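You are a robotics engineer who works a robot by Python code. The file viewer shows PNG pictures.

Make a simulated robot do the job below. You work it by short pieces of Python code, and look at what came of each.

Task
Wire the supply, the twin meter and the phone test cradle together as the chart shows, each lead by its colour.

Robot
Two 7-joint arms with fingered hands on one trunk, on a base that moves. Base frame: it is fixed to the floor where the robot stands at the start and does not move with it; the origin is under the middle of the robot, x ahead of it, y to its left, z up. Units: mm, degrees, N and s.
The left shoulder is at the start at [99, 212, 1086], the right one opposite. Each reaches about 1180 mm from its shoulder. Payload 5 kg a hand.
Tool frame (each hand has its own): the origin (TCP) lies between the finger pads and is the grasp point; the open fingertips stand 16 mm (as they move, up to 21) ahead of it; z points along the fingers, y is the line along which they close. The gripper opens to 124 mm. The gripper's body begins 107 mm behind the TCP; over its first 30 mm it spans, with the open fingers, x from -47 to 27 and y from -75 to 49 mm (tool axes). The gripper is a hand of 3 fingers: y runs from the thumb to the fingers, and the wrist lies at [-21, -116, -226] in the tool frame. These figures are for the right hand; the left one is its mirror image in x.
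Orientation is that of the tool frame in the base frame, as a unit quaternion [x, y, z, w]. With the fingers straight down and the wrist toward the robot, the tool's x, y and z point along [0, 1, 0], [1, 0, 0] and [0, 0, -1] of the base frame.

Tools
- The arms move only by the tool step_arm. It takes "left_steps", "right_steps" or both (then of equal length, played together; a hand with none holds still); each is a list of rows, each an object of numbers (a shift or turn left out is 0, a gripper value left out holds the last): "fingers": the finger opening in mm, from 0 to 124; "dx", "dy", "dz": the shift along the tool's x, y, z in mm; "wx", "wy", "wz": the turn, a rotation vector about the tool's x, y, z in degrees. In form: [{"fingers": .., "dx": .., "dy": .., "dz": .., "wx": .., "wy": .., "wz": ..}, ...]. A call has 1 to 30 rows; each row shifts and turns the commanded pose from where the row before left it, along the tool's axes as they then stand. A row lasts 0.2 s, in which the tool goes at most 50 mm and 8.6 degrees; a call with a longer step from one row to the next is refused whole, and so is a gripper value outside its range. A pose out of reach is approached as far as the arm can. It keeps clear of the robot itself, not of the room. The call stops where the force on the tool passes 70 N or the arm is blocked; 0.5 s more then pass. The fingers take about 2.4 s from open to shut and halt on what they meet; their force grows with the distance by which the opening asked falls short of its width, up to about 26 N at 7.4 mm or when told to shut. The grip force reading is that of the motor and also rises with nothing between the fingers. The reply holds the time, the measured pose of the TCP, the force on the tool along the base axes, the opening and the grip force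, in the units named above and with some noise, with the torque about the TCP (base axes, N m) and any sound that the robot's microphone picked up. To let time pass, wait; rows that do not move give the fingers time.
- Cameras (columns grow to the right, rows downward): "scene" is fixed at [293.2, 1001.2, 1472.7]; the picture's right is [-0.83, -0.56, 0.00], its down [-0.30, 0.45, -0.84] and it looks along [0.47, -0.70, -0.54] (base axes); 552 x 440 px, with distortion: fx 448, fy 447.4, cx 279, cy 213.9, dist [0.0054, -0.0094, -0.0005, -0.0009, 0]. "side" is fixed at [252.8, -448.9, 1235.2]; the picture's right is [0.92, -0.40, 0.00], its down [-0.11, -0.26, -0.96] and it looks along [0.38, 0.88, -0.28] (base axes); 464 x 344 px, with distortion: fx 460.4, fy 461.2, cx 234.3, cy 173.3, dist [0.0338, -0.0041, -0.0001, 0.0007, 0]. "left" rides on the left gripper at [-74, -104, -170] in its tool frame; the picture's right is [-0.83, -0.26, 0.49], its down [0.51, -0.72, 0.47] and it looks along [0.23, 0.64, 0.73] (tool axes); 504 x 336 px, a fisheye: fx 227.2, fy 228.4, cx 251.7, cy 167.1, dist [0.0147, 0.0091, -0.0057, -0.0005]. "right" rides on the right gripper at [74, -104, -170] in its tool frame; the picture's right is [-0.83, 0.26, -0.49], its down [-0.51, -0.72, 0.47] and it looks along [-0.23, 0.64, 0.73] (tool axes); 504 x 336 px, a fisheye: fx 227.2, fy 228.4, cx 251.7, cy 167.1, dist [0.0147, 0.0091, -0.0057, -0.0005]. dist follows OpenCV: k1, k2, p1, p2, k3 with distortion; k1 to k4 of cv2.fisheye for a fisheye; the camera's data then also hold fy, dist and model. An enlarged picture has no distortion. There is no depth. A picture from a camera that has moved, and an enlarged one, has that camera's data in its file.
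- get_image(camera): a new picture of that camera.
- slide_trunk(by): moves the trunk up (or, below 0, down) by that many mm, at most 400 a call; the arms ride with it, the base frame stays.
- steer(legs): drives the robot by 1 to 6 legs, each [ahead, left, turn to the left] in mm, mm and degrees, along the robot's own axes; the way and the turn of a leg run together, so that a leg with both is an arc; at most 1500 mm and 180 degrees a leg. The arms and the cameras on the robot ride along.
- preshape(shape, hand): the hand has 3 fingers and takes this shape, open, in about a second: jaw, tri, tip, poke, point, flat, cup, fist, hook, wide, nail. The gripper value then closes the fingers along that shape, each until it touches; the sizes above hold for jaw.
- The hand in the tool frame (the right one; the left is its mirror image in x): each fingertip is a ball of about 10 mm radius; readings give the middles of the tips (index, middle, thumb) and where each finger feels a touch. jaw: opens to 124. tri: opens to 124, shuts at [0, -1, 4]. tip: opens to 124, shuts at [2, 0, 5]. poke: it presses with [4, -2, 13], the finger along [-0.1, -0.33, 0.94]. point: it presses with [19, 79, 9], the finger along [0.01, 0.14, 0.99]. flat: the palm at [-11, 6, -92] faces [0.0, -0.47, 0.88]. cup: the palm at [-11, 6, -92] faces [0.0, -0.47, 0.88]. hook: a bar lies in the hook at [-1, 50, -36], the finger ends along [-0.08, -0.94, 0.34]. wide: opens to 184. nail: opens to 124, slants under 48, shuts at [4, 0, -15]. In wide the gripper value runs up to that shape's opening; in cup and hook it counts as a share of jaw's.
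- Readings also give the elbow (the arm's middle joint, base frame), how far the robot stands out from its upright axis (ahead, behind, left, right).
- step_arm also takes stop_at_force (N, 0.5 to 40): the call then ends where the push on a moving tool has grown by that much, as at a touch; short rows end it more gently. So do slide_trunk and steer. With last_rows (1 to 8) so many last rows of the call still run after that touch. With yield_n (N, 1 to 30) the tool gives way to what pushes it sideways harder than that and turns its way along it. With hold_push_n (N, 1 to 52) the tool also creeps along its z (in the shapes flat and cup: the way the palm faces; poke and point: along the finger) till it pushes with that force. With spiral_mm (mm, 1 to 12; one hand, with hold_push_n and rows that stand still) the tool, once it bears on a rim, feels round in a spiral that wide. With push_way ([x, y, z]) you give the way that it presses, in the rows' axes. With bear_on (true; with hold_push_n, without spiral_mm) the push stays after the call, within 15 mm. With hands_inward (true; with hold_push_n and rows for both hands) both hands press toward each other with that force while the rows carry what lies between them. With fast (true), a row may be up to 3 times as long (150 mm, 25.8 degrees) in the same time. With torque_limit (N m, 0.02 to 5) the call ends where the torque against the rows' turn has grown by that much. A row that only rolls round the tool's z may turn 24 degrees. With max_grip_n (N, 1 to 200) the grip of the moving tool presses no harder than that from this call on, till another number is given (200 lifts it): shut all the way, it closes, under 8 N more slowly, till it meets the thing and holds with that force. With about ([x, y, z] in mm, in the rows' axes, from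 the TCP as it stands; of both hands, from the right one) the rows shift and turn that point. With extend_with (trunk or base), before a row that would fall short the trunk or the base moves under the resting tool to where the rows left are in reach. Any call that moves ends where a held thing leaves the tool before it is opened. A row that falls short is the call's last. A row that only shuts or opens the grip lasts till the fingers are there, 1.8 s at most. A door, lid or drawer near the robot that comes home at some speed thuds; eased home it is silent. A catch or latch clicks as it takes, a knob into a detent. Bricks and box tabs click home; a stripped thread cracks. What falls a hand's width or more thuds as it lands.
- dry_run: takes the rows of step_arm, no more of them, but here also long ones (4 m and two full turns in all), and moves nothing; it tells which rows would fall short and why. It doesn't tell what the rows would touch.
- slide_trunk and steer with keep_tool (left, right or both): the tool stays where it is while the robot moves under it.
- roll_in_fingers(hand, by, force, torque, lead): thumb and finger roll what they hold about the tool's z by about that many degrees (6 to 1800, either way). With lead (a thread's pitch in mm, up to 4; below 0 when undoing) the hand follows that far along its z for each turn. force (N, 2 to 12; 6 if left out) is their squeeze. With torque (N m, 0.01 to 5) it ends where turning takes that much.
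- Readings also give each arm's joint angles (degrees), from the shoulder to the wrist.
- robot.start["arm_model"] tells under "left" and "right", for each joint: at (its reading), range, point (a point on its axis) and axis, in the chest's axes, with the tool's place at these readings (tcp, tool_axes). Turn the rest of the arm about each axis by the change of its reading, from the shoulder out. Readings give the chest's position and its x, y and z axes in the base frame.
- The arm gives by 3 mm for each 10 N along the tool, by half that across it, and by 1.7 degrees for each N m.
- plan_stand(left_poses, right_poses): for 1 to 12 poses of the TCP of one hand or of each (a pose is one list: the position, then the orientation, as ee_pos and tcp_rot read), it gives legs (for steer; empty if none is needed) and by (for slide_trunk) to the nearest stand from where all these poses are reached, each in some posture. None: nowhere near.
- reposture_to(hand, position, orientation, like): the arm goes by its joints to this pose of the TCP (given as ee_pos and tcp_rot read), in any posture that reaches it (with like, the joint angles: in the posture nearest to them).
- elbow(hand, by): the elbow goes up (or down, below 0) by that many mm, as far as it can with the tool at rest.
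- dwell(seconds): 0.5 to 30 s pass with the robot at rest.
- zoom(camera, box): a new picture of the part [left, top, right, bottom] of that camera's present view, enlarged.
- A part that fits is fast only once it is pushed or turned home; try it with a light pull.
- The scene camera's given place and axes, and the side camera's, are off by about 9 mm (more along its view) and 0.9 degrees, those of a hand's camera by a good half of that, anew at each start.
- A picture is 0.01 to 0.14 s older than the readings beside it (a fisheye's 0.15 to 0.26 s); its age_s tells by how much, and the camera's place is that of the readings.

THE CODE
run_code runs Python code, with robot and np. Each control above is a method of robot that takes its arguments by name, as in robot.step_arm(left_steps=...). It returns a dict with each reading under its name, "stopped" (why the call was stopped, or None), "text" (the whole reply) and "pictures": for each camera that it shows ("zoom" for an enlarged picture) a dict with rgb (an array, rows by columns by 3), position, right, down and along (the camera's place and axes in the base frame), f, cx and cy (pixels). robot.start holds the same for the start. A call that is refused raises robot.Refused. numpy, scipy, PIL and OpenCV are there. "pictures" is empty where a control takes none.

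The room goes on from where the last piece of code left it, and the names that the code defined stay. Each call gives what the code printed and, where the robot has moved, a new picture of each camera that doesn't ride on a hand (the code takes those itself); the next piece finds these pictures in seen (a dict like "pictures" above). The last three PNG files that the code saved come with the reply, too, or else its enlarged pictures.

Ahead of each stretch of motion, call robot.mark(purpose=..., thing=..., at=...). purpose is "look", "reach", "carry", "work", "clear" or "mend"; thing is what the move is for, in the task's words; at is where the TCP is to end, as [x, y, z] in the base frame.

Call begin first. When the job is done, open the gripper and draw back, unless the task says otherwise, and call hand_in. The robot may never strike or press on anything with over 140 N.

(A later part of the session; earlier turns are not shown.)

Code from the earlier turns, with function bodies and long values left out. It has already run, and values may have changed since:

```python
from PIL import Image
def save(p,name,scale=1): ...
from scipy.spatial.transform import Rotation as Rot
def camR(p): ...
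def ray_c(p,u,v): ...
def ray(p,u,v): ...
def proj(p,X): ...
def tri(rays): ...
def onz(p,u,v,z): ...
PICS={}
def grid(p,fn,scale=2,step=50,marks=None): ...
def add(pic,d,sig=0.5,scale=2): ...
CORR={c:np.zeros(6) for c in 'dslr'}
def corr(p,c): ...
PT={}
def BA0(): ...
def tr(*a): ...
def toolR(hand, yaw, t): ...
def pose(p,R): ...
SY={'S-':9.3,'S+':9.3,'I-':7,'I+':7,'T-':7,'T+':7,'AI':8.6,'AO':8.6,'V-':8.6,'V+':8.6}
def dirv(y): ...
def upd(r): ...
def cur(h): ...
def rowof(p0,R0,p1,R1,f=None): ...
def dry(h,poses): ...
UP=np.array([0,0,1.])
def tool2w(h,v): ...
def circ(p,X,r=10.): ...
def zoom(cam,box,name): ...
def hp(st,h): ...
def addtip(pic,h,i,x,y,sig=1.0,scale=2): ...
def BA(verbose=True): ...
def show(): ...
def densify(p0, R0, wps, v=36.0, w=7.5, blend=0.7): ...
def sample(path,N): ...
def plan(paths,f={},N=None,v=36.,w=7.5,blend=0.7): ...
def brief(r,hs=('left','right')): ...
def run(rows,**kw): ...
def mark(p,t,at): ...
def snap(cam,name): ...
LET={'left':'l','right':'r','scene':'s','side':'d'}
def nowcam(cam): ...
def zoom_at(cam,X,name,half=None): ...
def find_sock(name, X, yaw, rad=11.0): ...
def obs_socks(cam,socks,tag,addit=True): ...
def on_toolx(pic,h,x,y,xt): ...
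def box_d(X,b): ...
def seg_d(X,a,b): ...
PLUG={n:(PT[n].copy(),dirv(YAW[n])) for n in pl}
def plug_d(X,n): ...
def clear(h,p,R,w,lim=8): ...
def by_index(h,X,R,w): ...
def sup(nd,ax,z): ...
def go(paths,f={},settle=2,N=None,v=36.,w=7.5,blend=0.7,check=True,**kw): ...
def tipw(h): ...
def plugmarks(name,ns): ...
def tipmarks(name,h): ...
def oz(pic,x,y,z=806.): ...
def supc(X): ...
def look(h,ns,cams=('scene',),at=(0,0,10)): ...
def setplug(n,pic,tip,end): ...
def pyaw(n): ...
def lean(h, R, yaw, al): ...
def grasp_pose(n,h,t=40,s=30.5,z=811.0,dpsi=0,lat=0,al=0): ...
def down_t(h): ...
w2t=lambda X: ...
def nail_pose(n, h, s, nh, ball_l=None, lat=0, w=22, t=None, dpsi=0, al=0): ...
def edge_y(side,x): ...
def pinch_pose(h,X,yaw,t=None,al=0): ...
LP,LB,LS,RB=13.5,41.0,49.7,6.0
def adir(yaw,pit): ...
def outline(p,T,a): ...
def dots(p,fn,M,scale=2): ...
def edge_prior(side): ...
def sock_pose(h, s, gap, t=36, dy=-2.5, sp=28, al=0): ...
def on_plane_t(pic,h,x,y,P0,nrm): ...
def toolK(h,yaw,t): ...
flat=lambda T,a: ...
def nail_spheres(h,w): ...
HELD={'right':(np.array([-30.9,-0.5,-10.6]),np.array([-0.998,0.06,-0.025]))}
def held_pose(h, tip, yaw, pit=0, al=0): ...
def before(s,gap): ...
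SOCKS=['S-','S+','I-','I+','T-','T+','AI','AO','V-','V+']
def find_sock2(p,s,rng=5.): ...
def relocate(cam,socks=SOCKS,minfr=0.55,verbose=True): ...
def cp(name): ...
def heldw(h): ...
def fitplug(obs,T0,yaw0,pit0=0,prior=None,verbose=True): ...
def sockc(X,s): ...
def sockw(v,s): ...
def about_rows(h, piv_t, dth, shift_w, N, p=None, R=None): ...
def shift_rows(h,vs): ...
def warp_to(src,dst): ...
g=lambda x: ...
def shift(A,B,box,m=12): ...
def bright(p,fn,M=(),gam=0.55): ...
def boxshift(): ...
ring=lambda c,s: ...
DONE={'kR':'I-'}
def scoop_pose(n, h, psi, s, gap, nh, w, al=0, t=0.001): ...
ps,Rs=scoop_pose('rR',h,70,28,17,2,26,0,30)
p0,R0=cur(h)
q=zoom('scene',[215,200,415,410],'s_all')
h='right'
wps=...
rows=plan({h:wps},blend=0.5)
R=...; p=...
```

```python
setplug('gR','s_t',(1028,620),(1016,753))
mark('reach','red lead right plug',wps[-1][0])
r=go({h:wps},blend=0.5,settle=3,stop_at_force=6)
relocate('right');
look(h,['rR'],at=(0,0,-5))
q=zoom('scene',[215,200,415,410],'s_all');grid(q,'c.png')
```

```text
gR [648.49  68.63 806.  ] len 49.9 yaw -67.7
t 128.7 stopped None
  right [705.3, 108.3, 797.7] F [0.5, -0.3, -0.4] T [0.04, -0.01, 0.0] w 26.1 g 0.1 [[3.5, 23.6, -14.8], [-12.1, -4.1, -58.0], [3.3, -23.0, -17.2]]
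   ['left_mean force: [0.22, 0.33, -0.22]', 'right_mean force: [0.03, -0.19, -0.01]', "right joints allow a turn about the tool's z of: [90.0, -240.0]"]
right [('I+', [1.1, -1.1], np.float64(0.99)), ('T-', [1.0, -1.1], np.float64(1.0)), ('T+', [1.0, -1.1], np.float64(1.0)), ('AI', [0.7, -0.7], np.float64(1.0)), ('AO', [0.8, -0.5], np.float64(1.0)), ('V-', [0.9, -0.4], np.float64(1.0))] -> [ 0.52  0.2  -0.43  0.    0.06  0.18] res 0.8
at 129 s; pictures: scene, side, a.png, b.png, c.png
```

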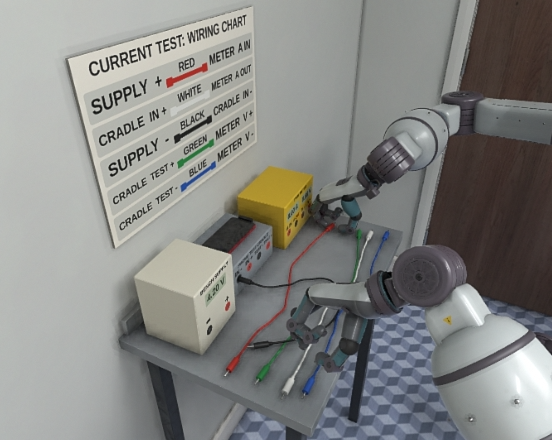

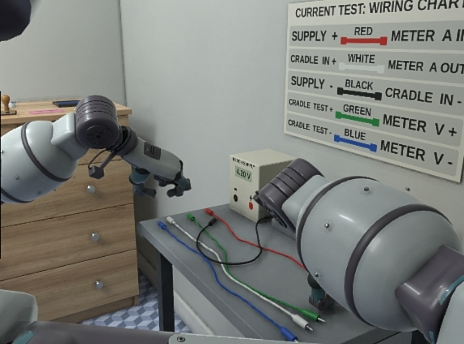

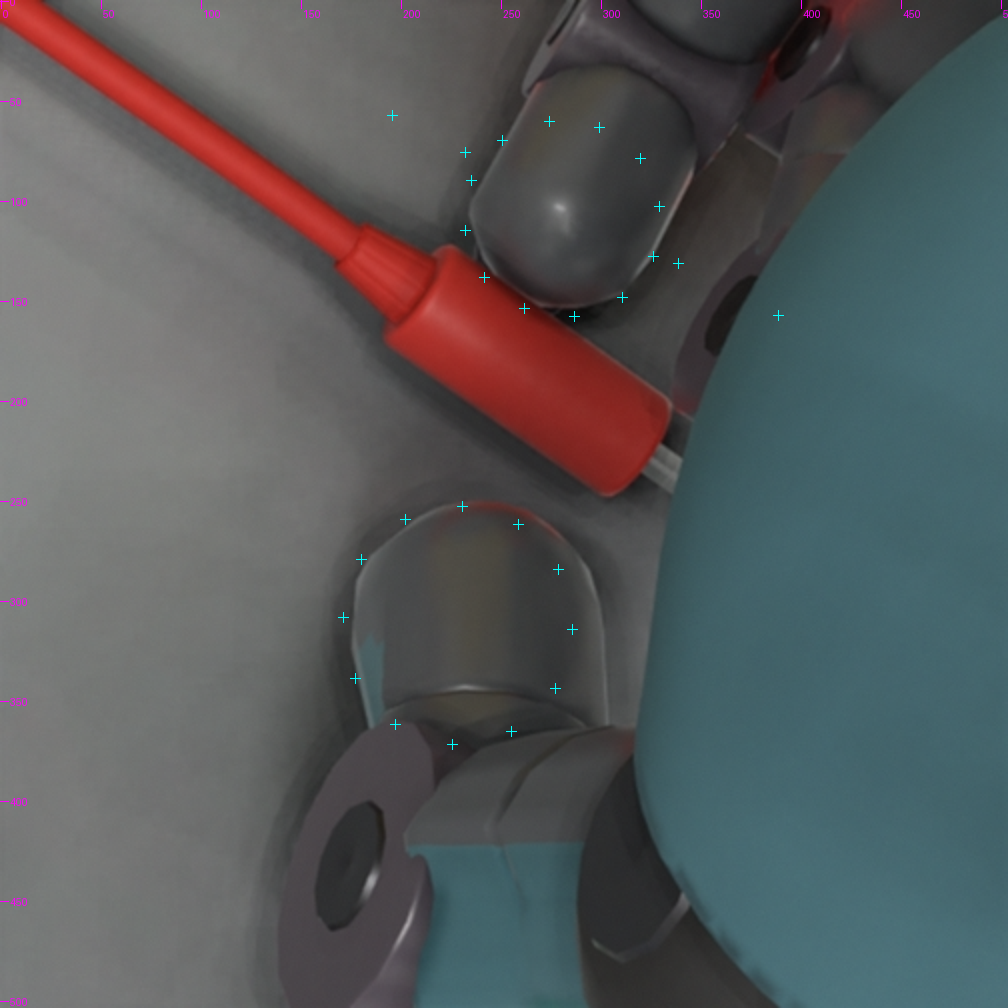

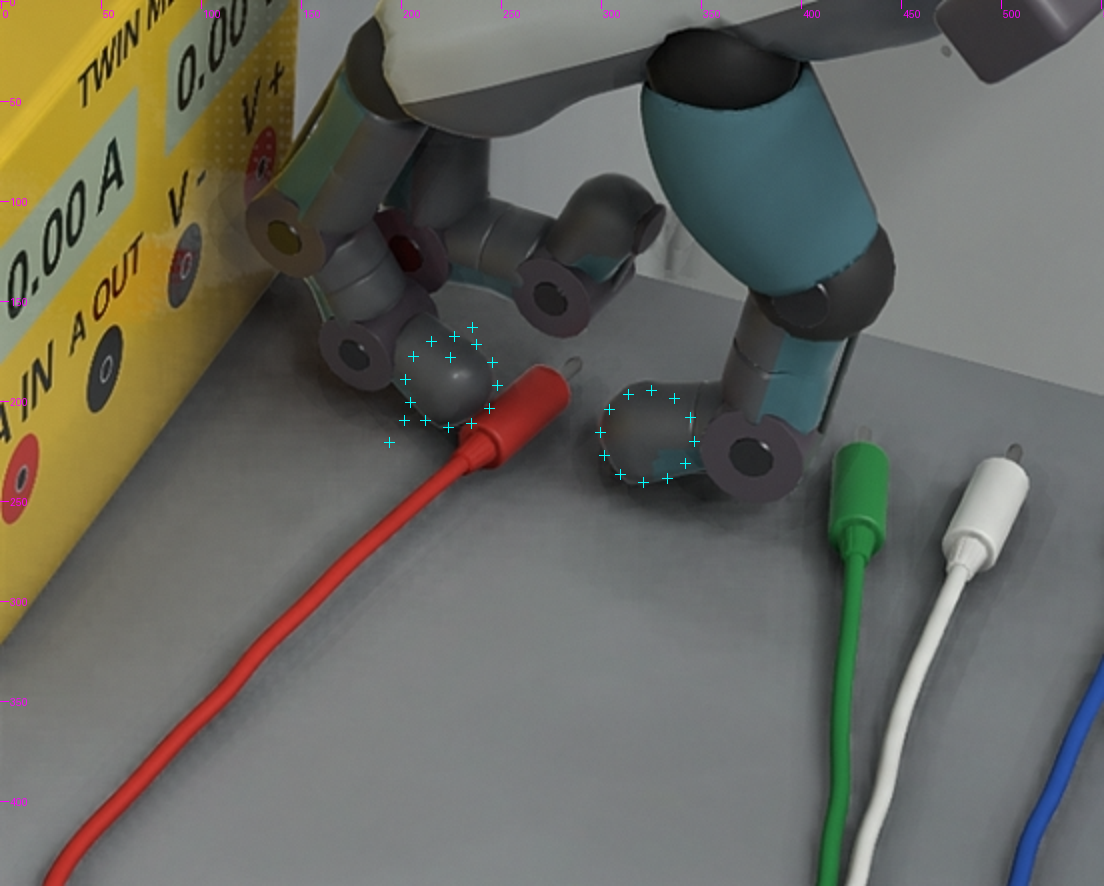

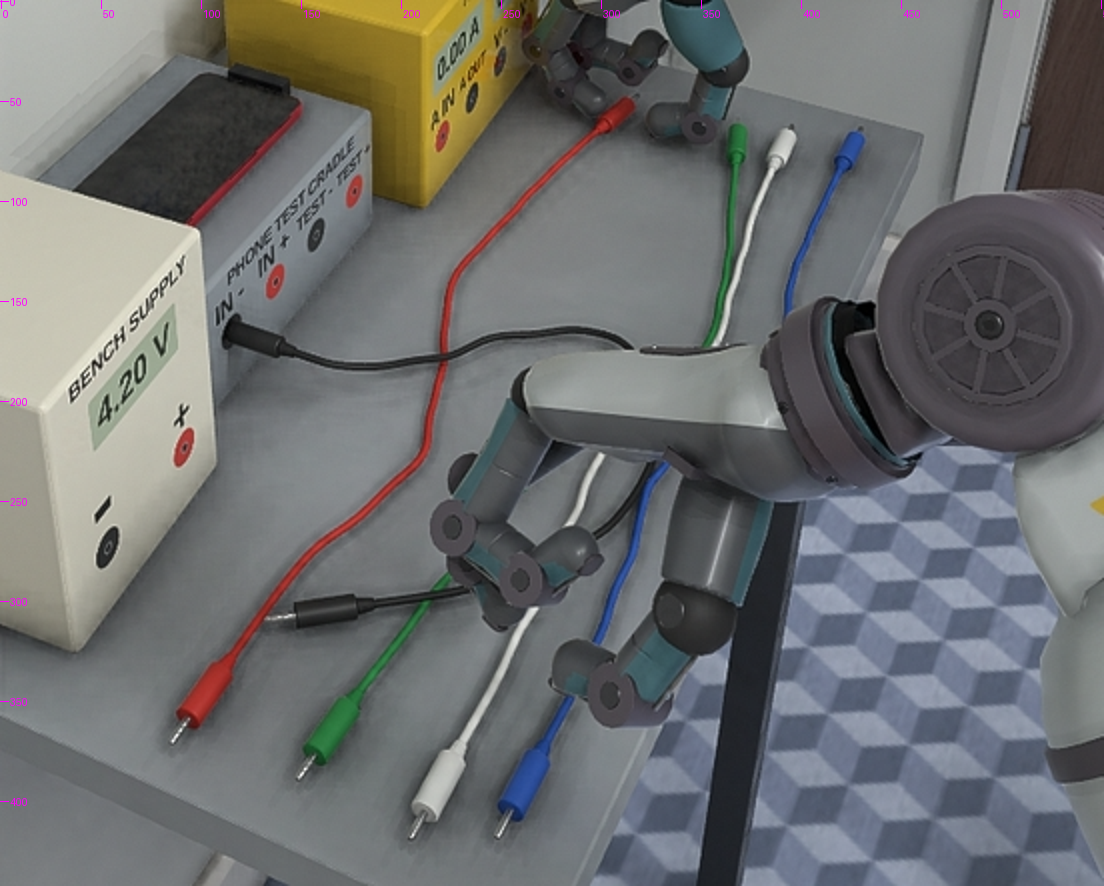

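```python
obs=[('r_t',LS,350,245),('r_t','b',387,337),('r_t','b',452,245),('r_t','f',607,495),('r_t','f',671,404),('r_t','e',500,424),('r_t','e',620,362),('s_t',0,580,359),('s_t',LS,466,463)]
T,a=fitplug(obs,PLUG['rR'][0]-[22,0,0],-95,0,prior=flat)
PLUG['rR']=(T,a)
# in the hand's own frame (raw readings + hand camera)
def intool(h,X):
    L=LET[h];q=PICS[L+'_t'];c1=cp(L+'_t');c0=corr(q,CORR[L])
    Xr=c0['position']+camR(c0).T@(camR(c1)@(X-c1['position']));p,R=cur(h);return R.T@(Xr-p)
print(intool(h,T),intool(h,T-a*36),cur(h)[1].T@(T-a*36-cur(h)[0]))
pg,Rg=nail_pose('rR',h,36,-2,w=22);print(pg,clear(h,pg,Rg,22,7))
```

```text
tip [713.67  80.69 805.94] yaw -92.5 pitch -0.2 sd [0.27 0.21 0.24 0.46 0.4 ]
  res r/49.7:[1.5, 0.4] r/b:[0.6] r/b:[2.2] r/f:[0.7] r/f:[0.8] r/e:[1.0] r/e:[1.6] s/0:[-0.9, 0.8] s/49.7:[-2.5, 0.5]
[-27.47   7.34  -7.67] [ 8.37 10.67 -7.77] [ 7.82 10.42 -8.31]
[715.08 112.36 795.9 ] [(-1.1, 'inail', 'table'), (-1.1, 'tnail', 'table'), (0.6, 'ib', 'table'), (0.9, 'tb', 'table'), (2.4, 'pip', 'meter'), (4.4, 'imid', 'table'), (4.8, 'tb', 'rR'), (4.9, 'tmid', 'table'), (5.0, 'ib', 'rR'), (6.4, 'dip', 'table')]
at 129 s; pictures: none, as the robot has not moved
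```

```python
def stand_and_close(h,name):
    z={'dx':0.0}
    r=run({h+'_steps':[dict(z)]*3},hold_push_n=3)
    r=run({h+'_steps':[{'fingers':0.0},dict(z)]},hold_push_n=3,max_grip_n=5)
    return r
h='right'
pg,Rg=nail_pose('rR',h,36,-0.5,lat=-5,w=22)
mark('reach','red lead right plug',pg-[0,0,2])
r=go({h:[(pg,Rg,8)]},f={h:22},settle=0,blend=0.3)
r=stand_and_close(h,'red lead right plug')
look(h,['rR'],at=(0,0,-5))
```

```text
t 129.6 stopped None
  right [711.8, 112.3, 796.8] F [-0.5, -0.7, -0.4] T [-0.01, 0.03, 0.03] w 22.4 g 0.0 [[5.6, 20.3, -14.5], [-12.7, -3.7, -56.4], [3.2, -21.4, -17.4]]
   ["right joints allow a turn about the tool's z of: [90.0, -240.0]"]
t 130.4 stopped None
  right [710.3, 112.3, 795.6] F [-0.3, 0.2, 2.7] T [0.03, -0.02, -0.01] w 21.4 g 0.1 [[4.5, 21.0, -13.3], [-12.7, -3.7, -56.4], [3.2, -22.2, -15.9]]
   ['left_mean force: [0.26, -0.23, -0.32]', 'right_mean force: [0.0, 0.34, 0.32]', 'right_touch: [[10.2, 15.3, -3.2], -, -]', "right joints allow a turn about the tool's z of: [90.0, -240.0]"]
t 132.1 stopped None
  right [710.8, 111.6, 794.4] F [0.0, -0.7, 1.1] T [0.05, -0.04, 0.02] w 6.4 g 5.3 [[6.1, 11.2, -14.8], [-13.2, -4.5, -65.4], [3.1, -15.0, -16.7]]
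   ['left_mean force: [0.04, -0.15, -0.19]', 'right_mean force: [0.48, -0.19, 1.19]', 'right_touch: [[6.8, 5.1, -11.4], -, [3.3, -6.7, -13.8]]', "right joints allow a turn about the tool's z of: [90.0, -240.0]"]
at 132 s; pictures: scene, side, a.png, b.png
```

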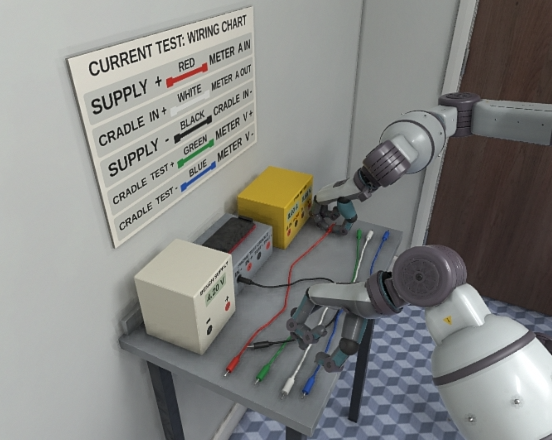

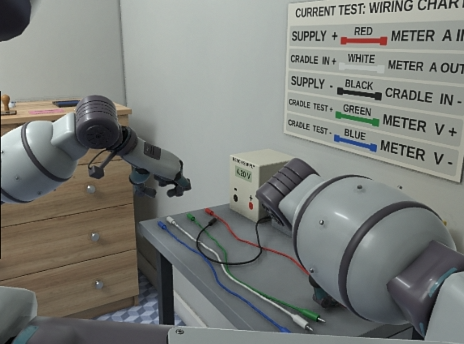

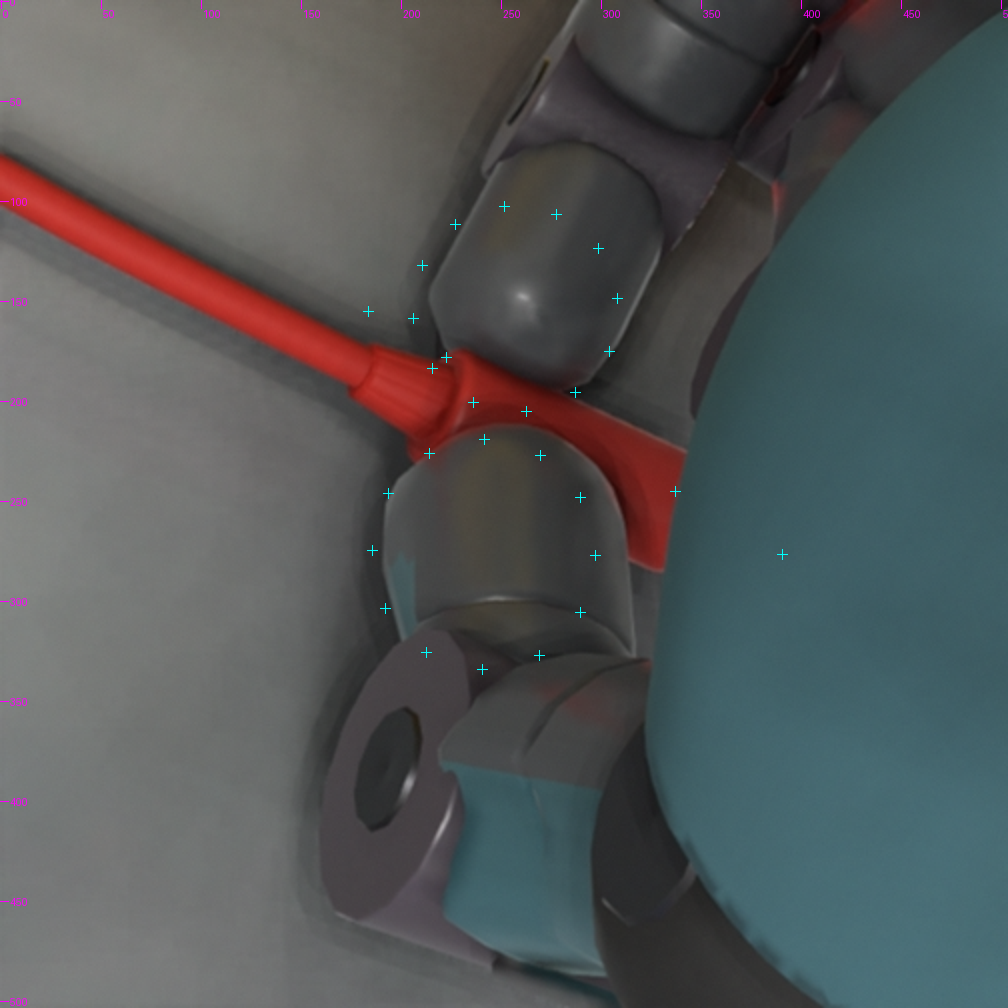

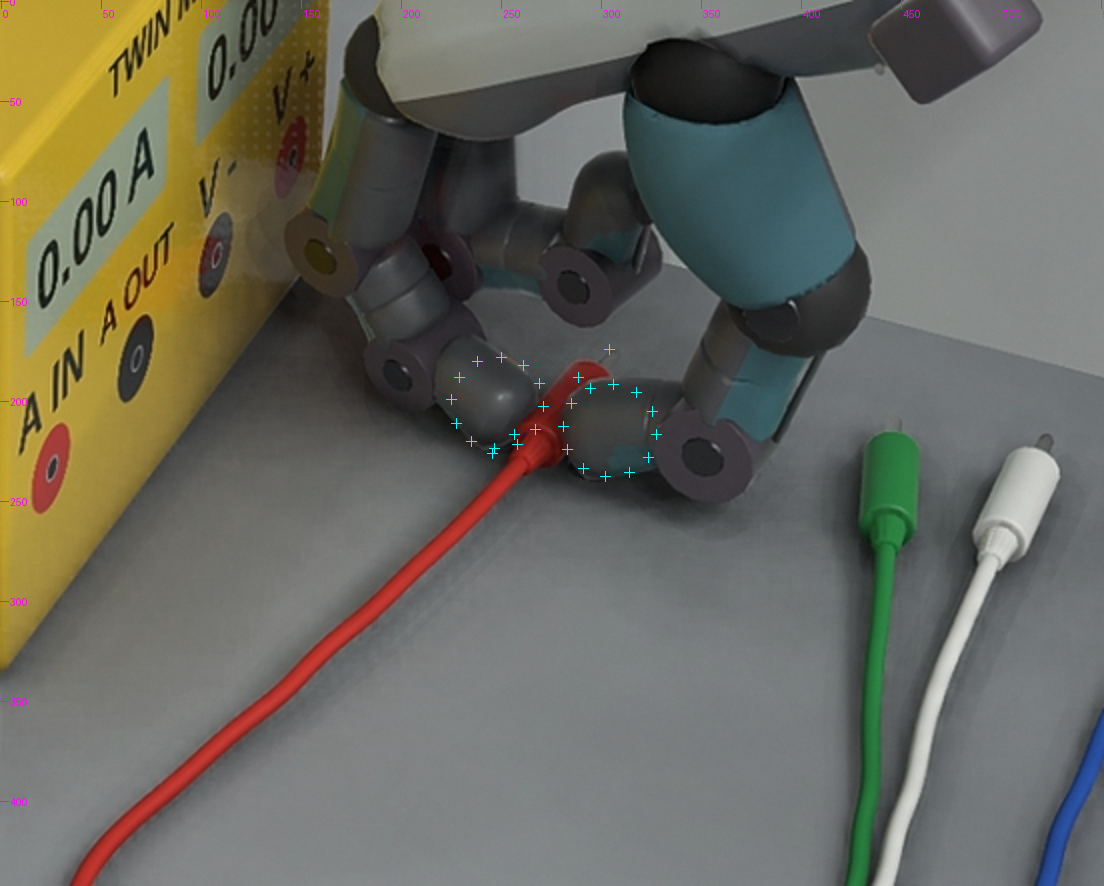

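```python
def path_check(h,rows,w,lim=5,skip=()):
    p,R=cur(h)
    for i,rw in enumerate(rows[h+'_steps']):
        p=p+R@np.array([rw.get(k,0) for k in('dx','dy','dz')]);R=R@Rot.from_rotvec(np.radians([rw.get(k,0) for k in('wx','wy','wz')])).as_matrix()
        c=[c for c in clear(h,p,R,w,lim) if c[2] not in skip and c[2]!='table']
        if c: print('  row',i,p.round(0),c)
h='right';HELD[h]=(np.array([-30.3,0.5,-12.3]),np.array([-0.995,0.06,-0.03]))
pe,Re=held_pose(h,before('AI',13),SY['AI'],7,4)
mark('carry','red lead right plug to METER A IN',pe)
r=run({h+'_steps':shift_rows(h,[UP*6,UP*8,UP*8])})
ok=r['right_gripper_width']>3 and not r['stopped']
if ok:
    pm,Rm=held_pose(h,before('AI',48)+sockw([0,-60,2],'AI'),-35,2,0)
    wps=[(pm,Rm,22),(pe-dirv(8.7)*12,Re,22),(pe,Re,12)]
    rows=plan({h:wps});path_check(h,rows,5,6,skip=('rR',))
    r=go({h:wps},f={h:0},settle=3,max_grip_n=12)
def views(h,s,T,a,cams=None):
    o='left' if h=='right' else 'right';cams=cams or (h,'scene',o)
    for cam,fn in zip(cams,('a.png','b.png','c.png')):
        relocate(cam,socks=[x for x in SOCKS if x not in DONE.values() and x!=s] if cam!='scene' else [x for x in SOCKS if x not in DONE.values() and x!=s],verbose=True)
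        n=LET[cam]+'_m';q=zoom_at(cam,T-a*22,n,{h:46,o:22,'scene':24,'side':26}[cam])
        bright(q,fn,outline(cp(n),T,a)+ring(cp(n),s),0.75)
T,a=heldw(h);print(sockc(T,'AI'));views(h,'AI',T,a)
```

```text
t 133.2 stopped None
  right [711.1, 112.0, 816.7] F [0.6, -0.2, -0.1] T [-0.01, -0.02, 0.0] w 6.2 g 4.9 [[6.1, 11.2, -14.8], [-12.8, -2.8, -67.6], [3.1, -15.0, -16.7]]
   ['right_touch: [[4.4, 5.1, -12.8], -, [2.6, -6.8, -14.4]]', "right joints allow a turn about the tool's z of: [90.0, -240.0]"]
t 137.1 stopped None
  right [724.3, 224.9, 823.1] F [-0.5, 0.3, 0.5] T [-0.04, -0.02, 0.0] w 5.1 g 12.4 [[6.0, 11.2, -15.4], [-13.5, -1.3, -71.1], [2.0, -14.5, -17.2]]
   ['left_mean force: [-0.11, -0.08, -0.47]', 'right_mean force: [0.39, 0.02, 0.15]', 'right_touch: [[4.1, 3.7, -11.8], -, [2.8, -5.8, -14.0]]', "right joints allow a turn about the tool's z of: [190.0, -140.0]"]
[-13.8    0.46  -2.14]
right [('S+', [-6.1, -0.9], np.float64(0.78)), ('V-', [-3.0, -0.0], np.float64(1.0))] -> [ 0.27 -1.52  1.03  0.31  0.06 -0.01] res 0.2
scene [('S-', [0.4, 0.4], np.float64(1.0)), ('S+', [0.4, 0.2], np.float64(0.98)), ('I+', [0.3, 0.0], np.float64(1.0)), ('T-', [0.3, -0.0], np.float64(0.98)), ('T+', [0.1, -0.1], np.float64(0.98))] -> [ 0.11  0.02 -0.01  0.01 -0.   -0.02] res 0.4
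left [('S+', [0.5, 0.3], np.float64(1.0)), ('I+', [1.0, 0.3], np.float64(1.0)), ('T-', [1.0, 0.2], np.float64(1.0))] -> [ 0.14  0.14 -0.68  0.07  0.05  0.01] res 0.7
at 137 s; pictures: scene, side, a.png, b.png, c.png
```

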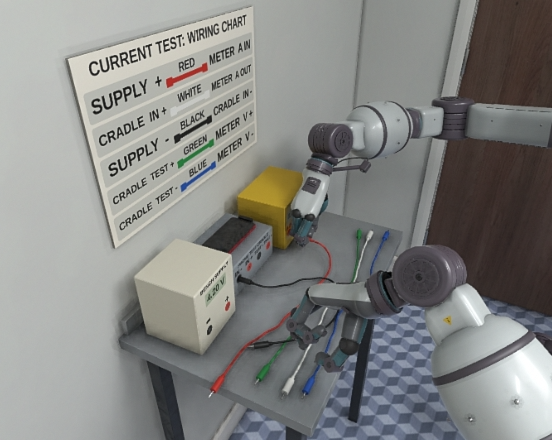

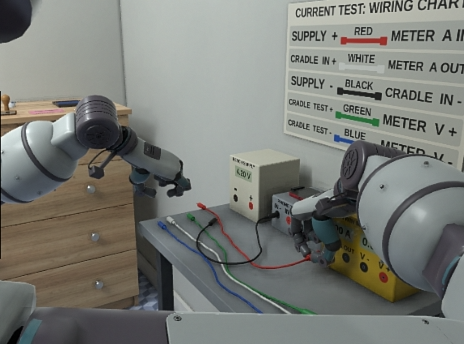

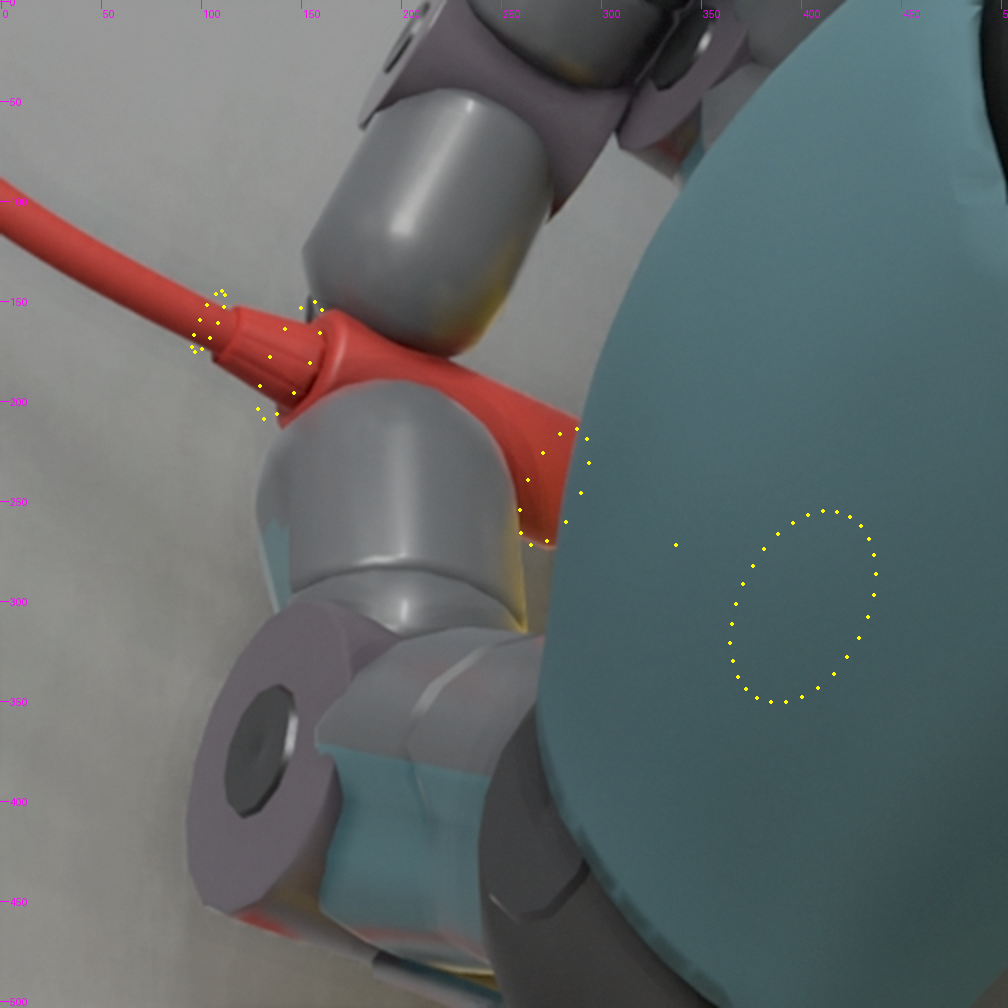

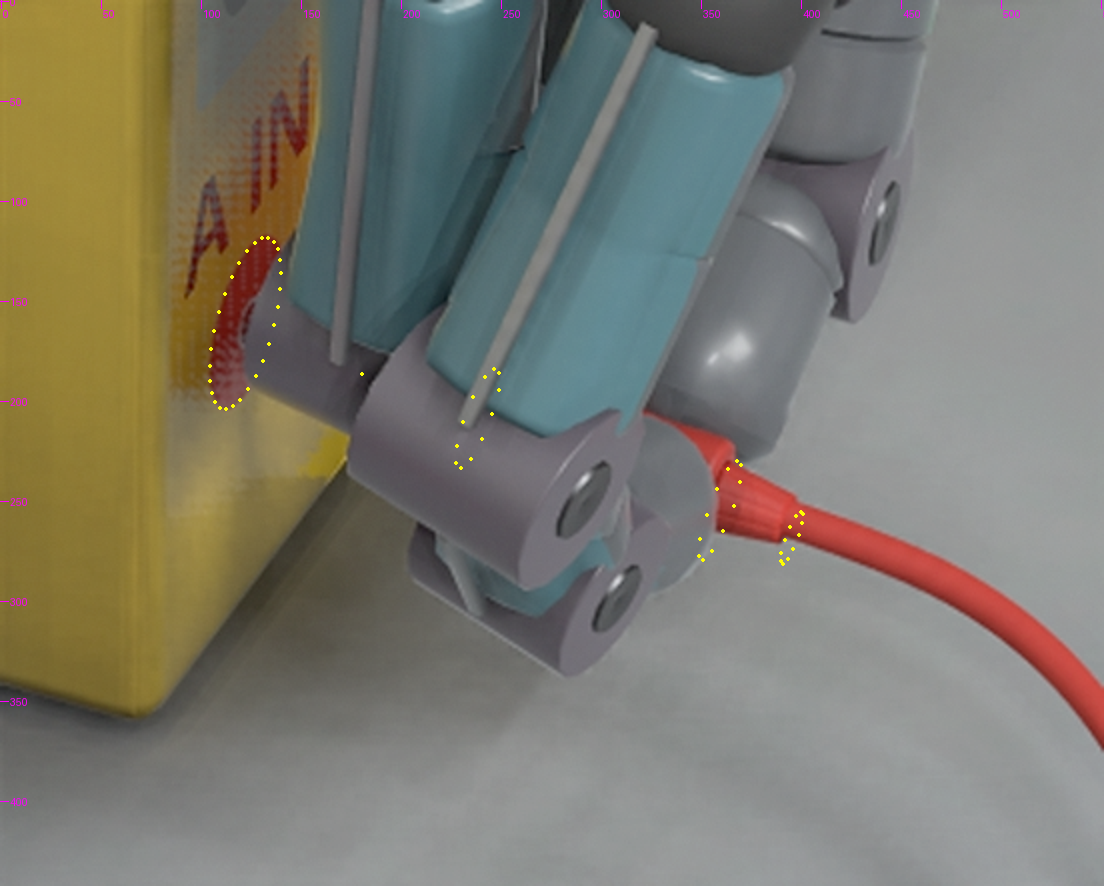

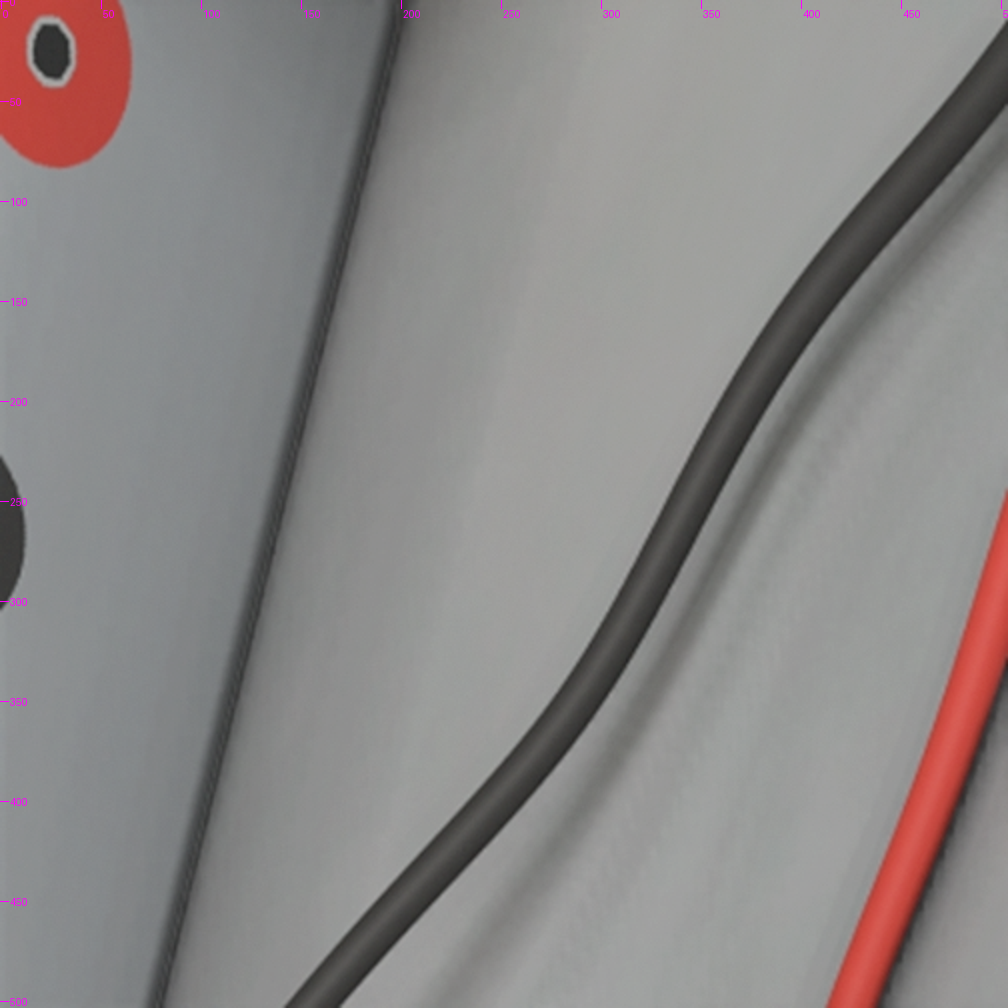

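```python
relocate('side',socks=['S-','S+','I+','AO','V-','V+'])
q=zoom_at('side',T-a*22,'d_m',26);bright(q,'a.png',outline(cp('d_m'),T,a)+ring(cp('d_m'),'AI'),0.75)
q=zoom('scene',[195,320,345,425],'s_L');grid(q,'b.png')
p=robot.get_image(camera='right')['pictures']['right'];Image.fromarray(p['rgb']).resize((1008,672),Image.LANCZOS).save('c.png')
```

```text
side [('S-', [-0.6, -0.1], np.float64(0.9)), ('S+', [-0.5, -0.1], np.float64(0.92)), ('I+', [0.0, -0.1], np.float64(0.69)), ('AO', [-0.4, -0.0], np.float64(1.0)), ('V-', [-0.3, 0.0], np.float64(1.0)), ('V+', [-0.4, 0.1], np.float64(1.0))] -> [-0.08  0.01  0.04  0.01 -0.01  0.01] res 1.3
at 137 s; pictures: a.png, b.png, c.png
```

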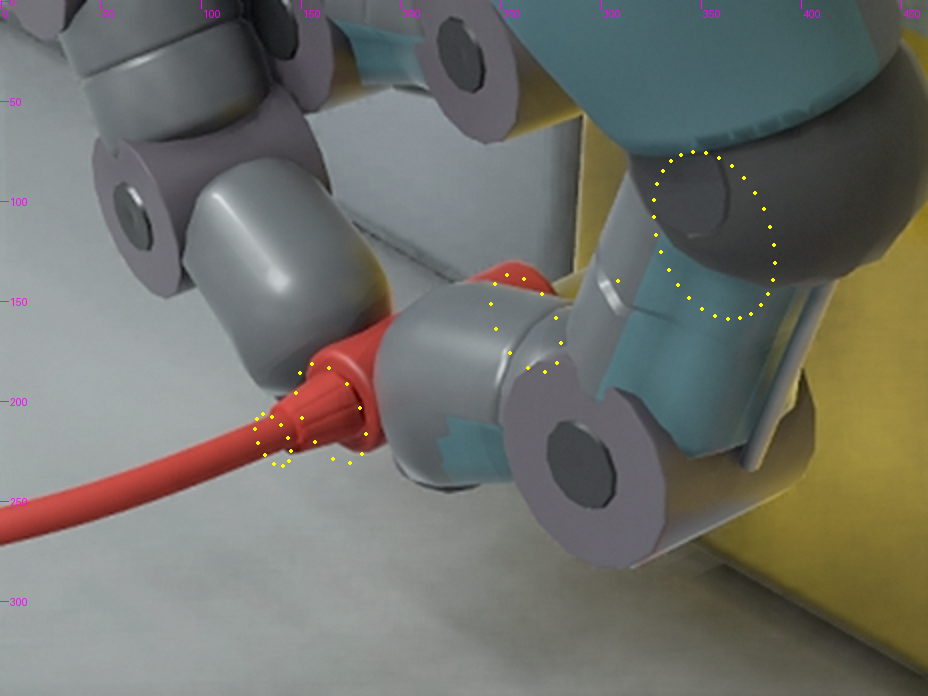

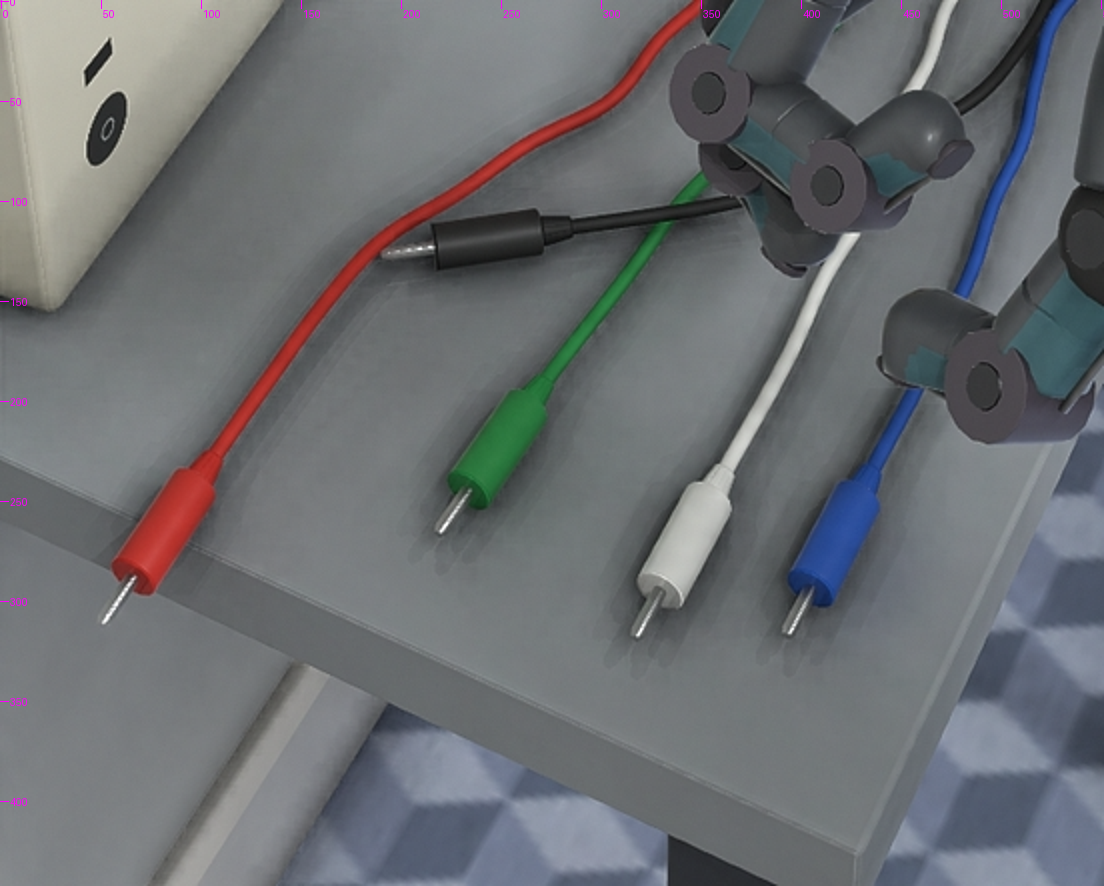

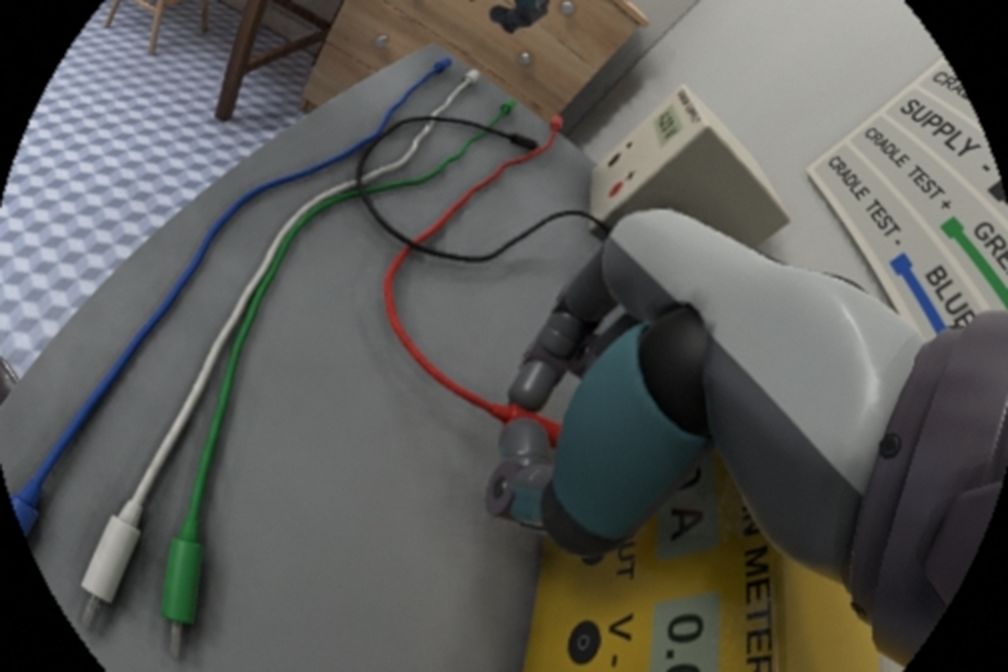

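```python
obs=[('r_m',LS,226,333,0.5),('r_m','b',281,427,.5),('r_m','b',338,310,.5),('r_m','e',455,357,.5),('r_m','e',575,420,.5),('r_m','f',545,547,.5),
('s_m',LS,789,520),('s_m','b',733,446),('s_m','e',660,414),
('d_m',LS,287,424),('d_m','b',320,351),('d_m','b',367,451),('d_m','f',517,261),('d_m','e',385,316),('d_m','e',480,273)]
T,a=fitplug(obs,T,8.7,7)
def show3(T,a,s,names):
    for n,fn in zip(names,('a.png','b.png','c.png')): bright(PICS[n],fn,outline(cp(n),T,a)+ring(cp(n),s),0.75)
print(sockc(T,'AI'),sockc(T-a*35,'AI'));p,R=cur(h);print(R.T@(T-p),R.T@a,intool.__name__)
```

```text
tip [754.24 227.12 839.81] yaw 9.4 pitch 7.0 sd [0.2  0.63 0.5  0.9  0.73]
  res r/49.7:[-0.8, -0.4] r/b:[0.7] r/b:[-0.1] r/e:[0.8] r/e:[-0.4] r/f:[1.0] s/49.7:[-0.3, -0.7] s/b:[0.1] s/e:[-0.2] d/49.7:[-0.5, 1.3] d/b:[0.5] d/b:[1.6] d/f:[-0.2] d/e:[1.3] d/e:[0.5]
[-12.98   0.46  -0.16] [-47.71   0.02  -4.43]
[-31.28   0.7  -14.2 ] [-1.    0.08 -0.03] intool
at 137 s; pictures: none, as the robot has not moved
```

```python
HELD[h]=(R.T@(T-p),R.T@a)
def enter(h,s,T,depth=6.5,F=7,name=''):
    c=sockc(T,s);L=depth-c[0];n1=max(1,int(round((-c[0]-2)/3.5)));d1=-c[0]-2
    vs=[(d1/n1,-c[1]/n1,-c[2]/n1)]*n1;n2=int(np.ceil((depth+2)/2.));vs+=[((depth+2)/n2,0,0)]*n2
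    p,R=cur(h);mark('work',name,p+sockw(np.sum(vs,0),s))
    r=run({h+'_steps':shift_rows(h,[sockw(v,s) for v in vs])+[{'dx':0.0}]*3},stop_at_force=F)
    T,a=heldw(h);print('tip by readings',sockc(T,s));return T,a
T,a=enter(h,'AI',T,7,7,'red lead right plug into METER A IN')
def views(h,s,T,a,cams):
    for cam,fn in zip(cams,('a.png','b.png','c.png')):
        relocate(cam,socks=[x for x in SOCKS if x not in DONE.values() and x!=s],verbose=cam in('left','right'))
        n=LET[cam]+'_m';q=zoom_at(cam,T-a*22,n,46 if cam==h else {'scene':24,'side':26}.get(cam,22))
        bright(q,fn,outline(cp(n),T,a)+ring(cp(n),s),0.75)
views(h,'AI',T,a,('right','scene','side'))
```

```text
t 139.6 stopped stopped in row 10 (right hand): the force on the tool changed by as much as was asked; the commanded pose now lies on the row's line, as far along as the tool got
  right [742.1, 227.1, 824.3] F [-2.6, -0.1, 1.4] T [0.02, -0.05, 0.0] w 4.9 g 11.9 [[6.0, 11.2, -15.4], [-13.5, -1.3, -71.1], [3.2, -14.0, -16.9]]
   ['left_mean force: [-0.27, -0.24, -1.02]', 'right_mean force: [-7.98, -1.62, -0.51]', 'right_touch: [[4.2, 4.4, -12.1], -, [2.7, -5.9, -14.4]]', "right joints allow a turn about the tool's z of: [190.0, -140.0]", "stopped in row 10 (right hand): the force on the tool changed by as much as was asked; the commanded pose now lies on the row's line, as far along as the tool got"]
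tip by readings [ 4.92 -0.06  1.1 ]
right [('S+', [-3.7, -0.5], np.float64(0.71)), ('V-', [-1.2, -0.3], np.float64(1.0))] -> [ 0.18 -0.65  0.03  0.18  0.03 -0.04] res 0.1
at 140 s; pictures: scene, side, a.png, b.png, c.png
```

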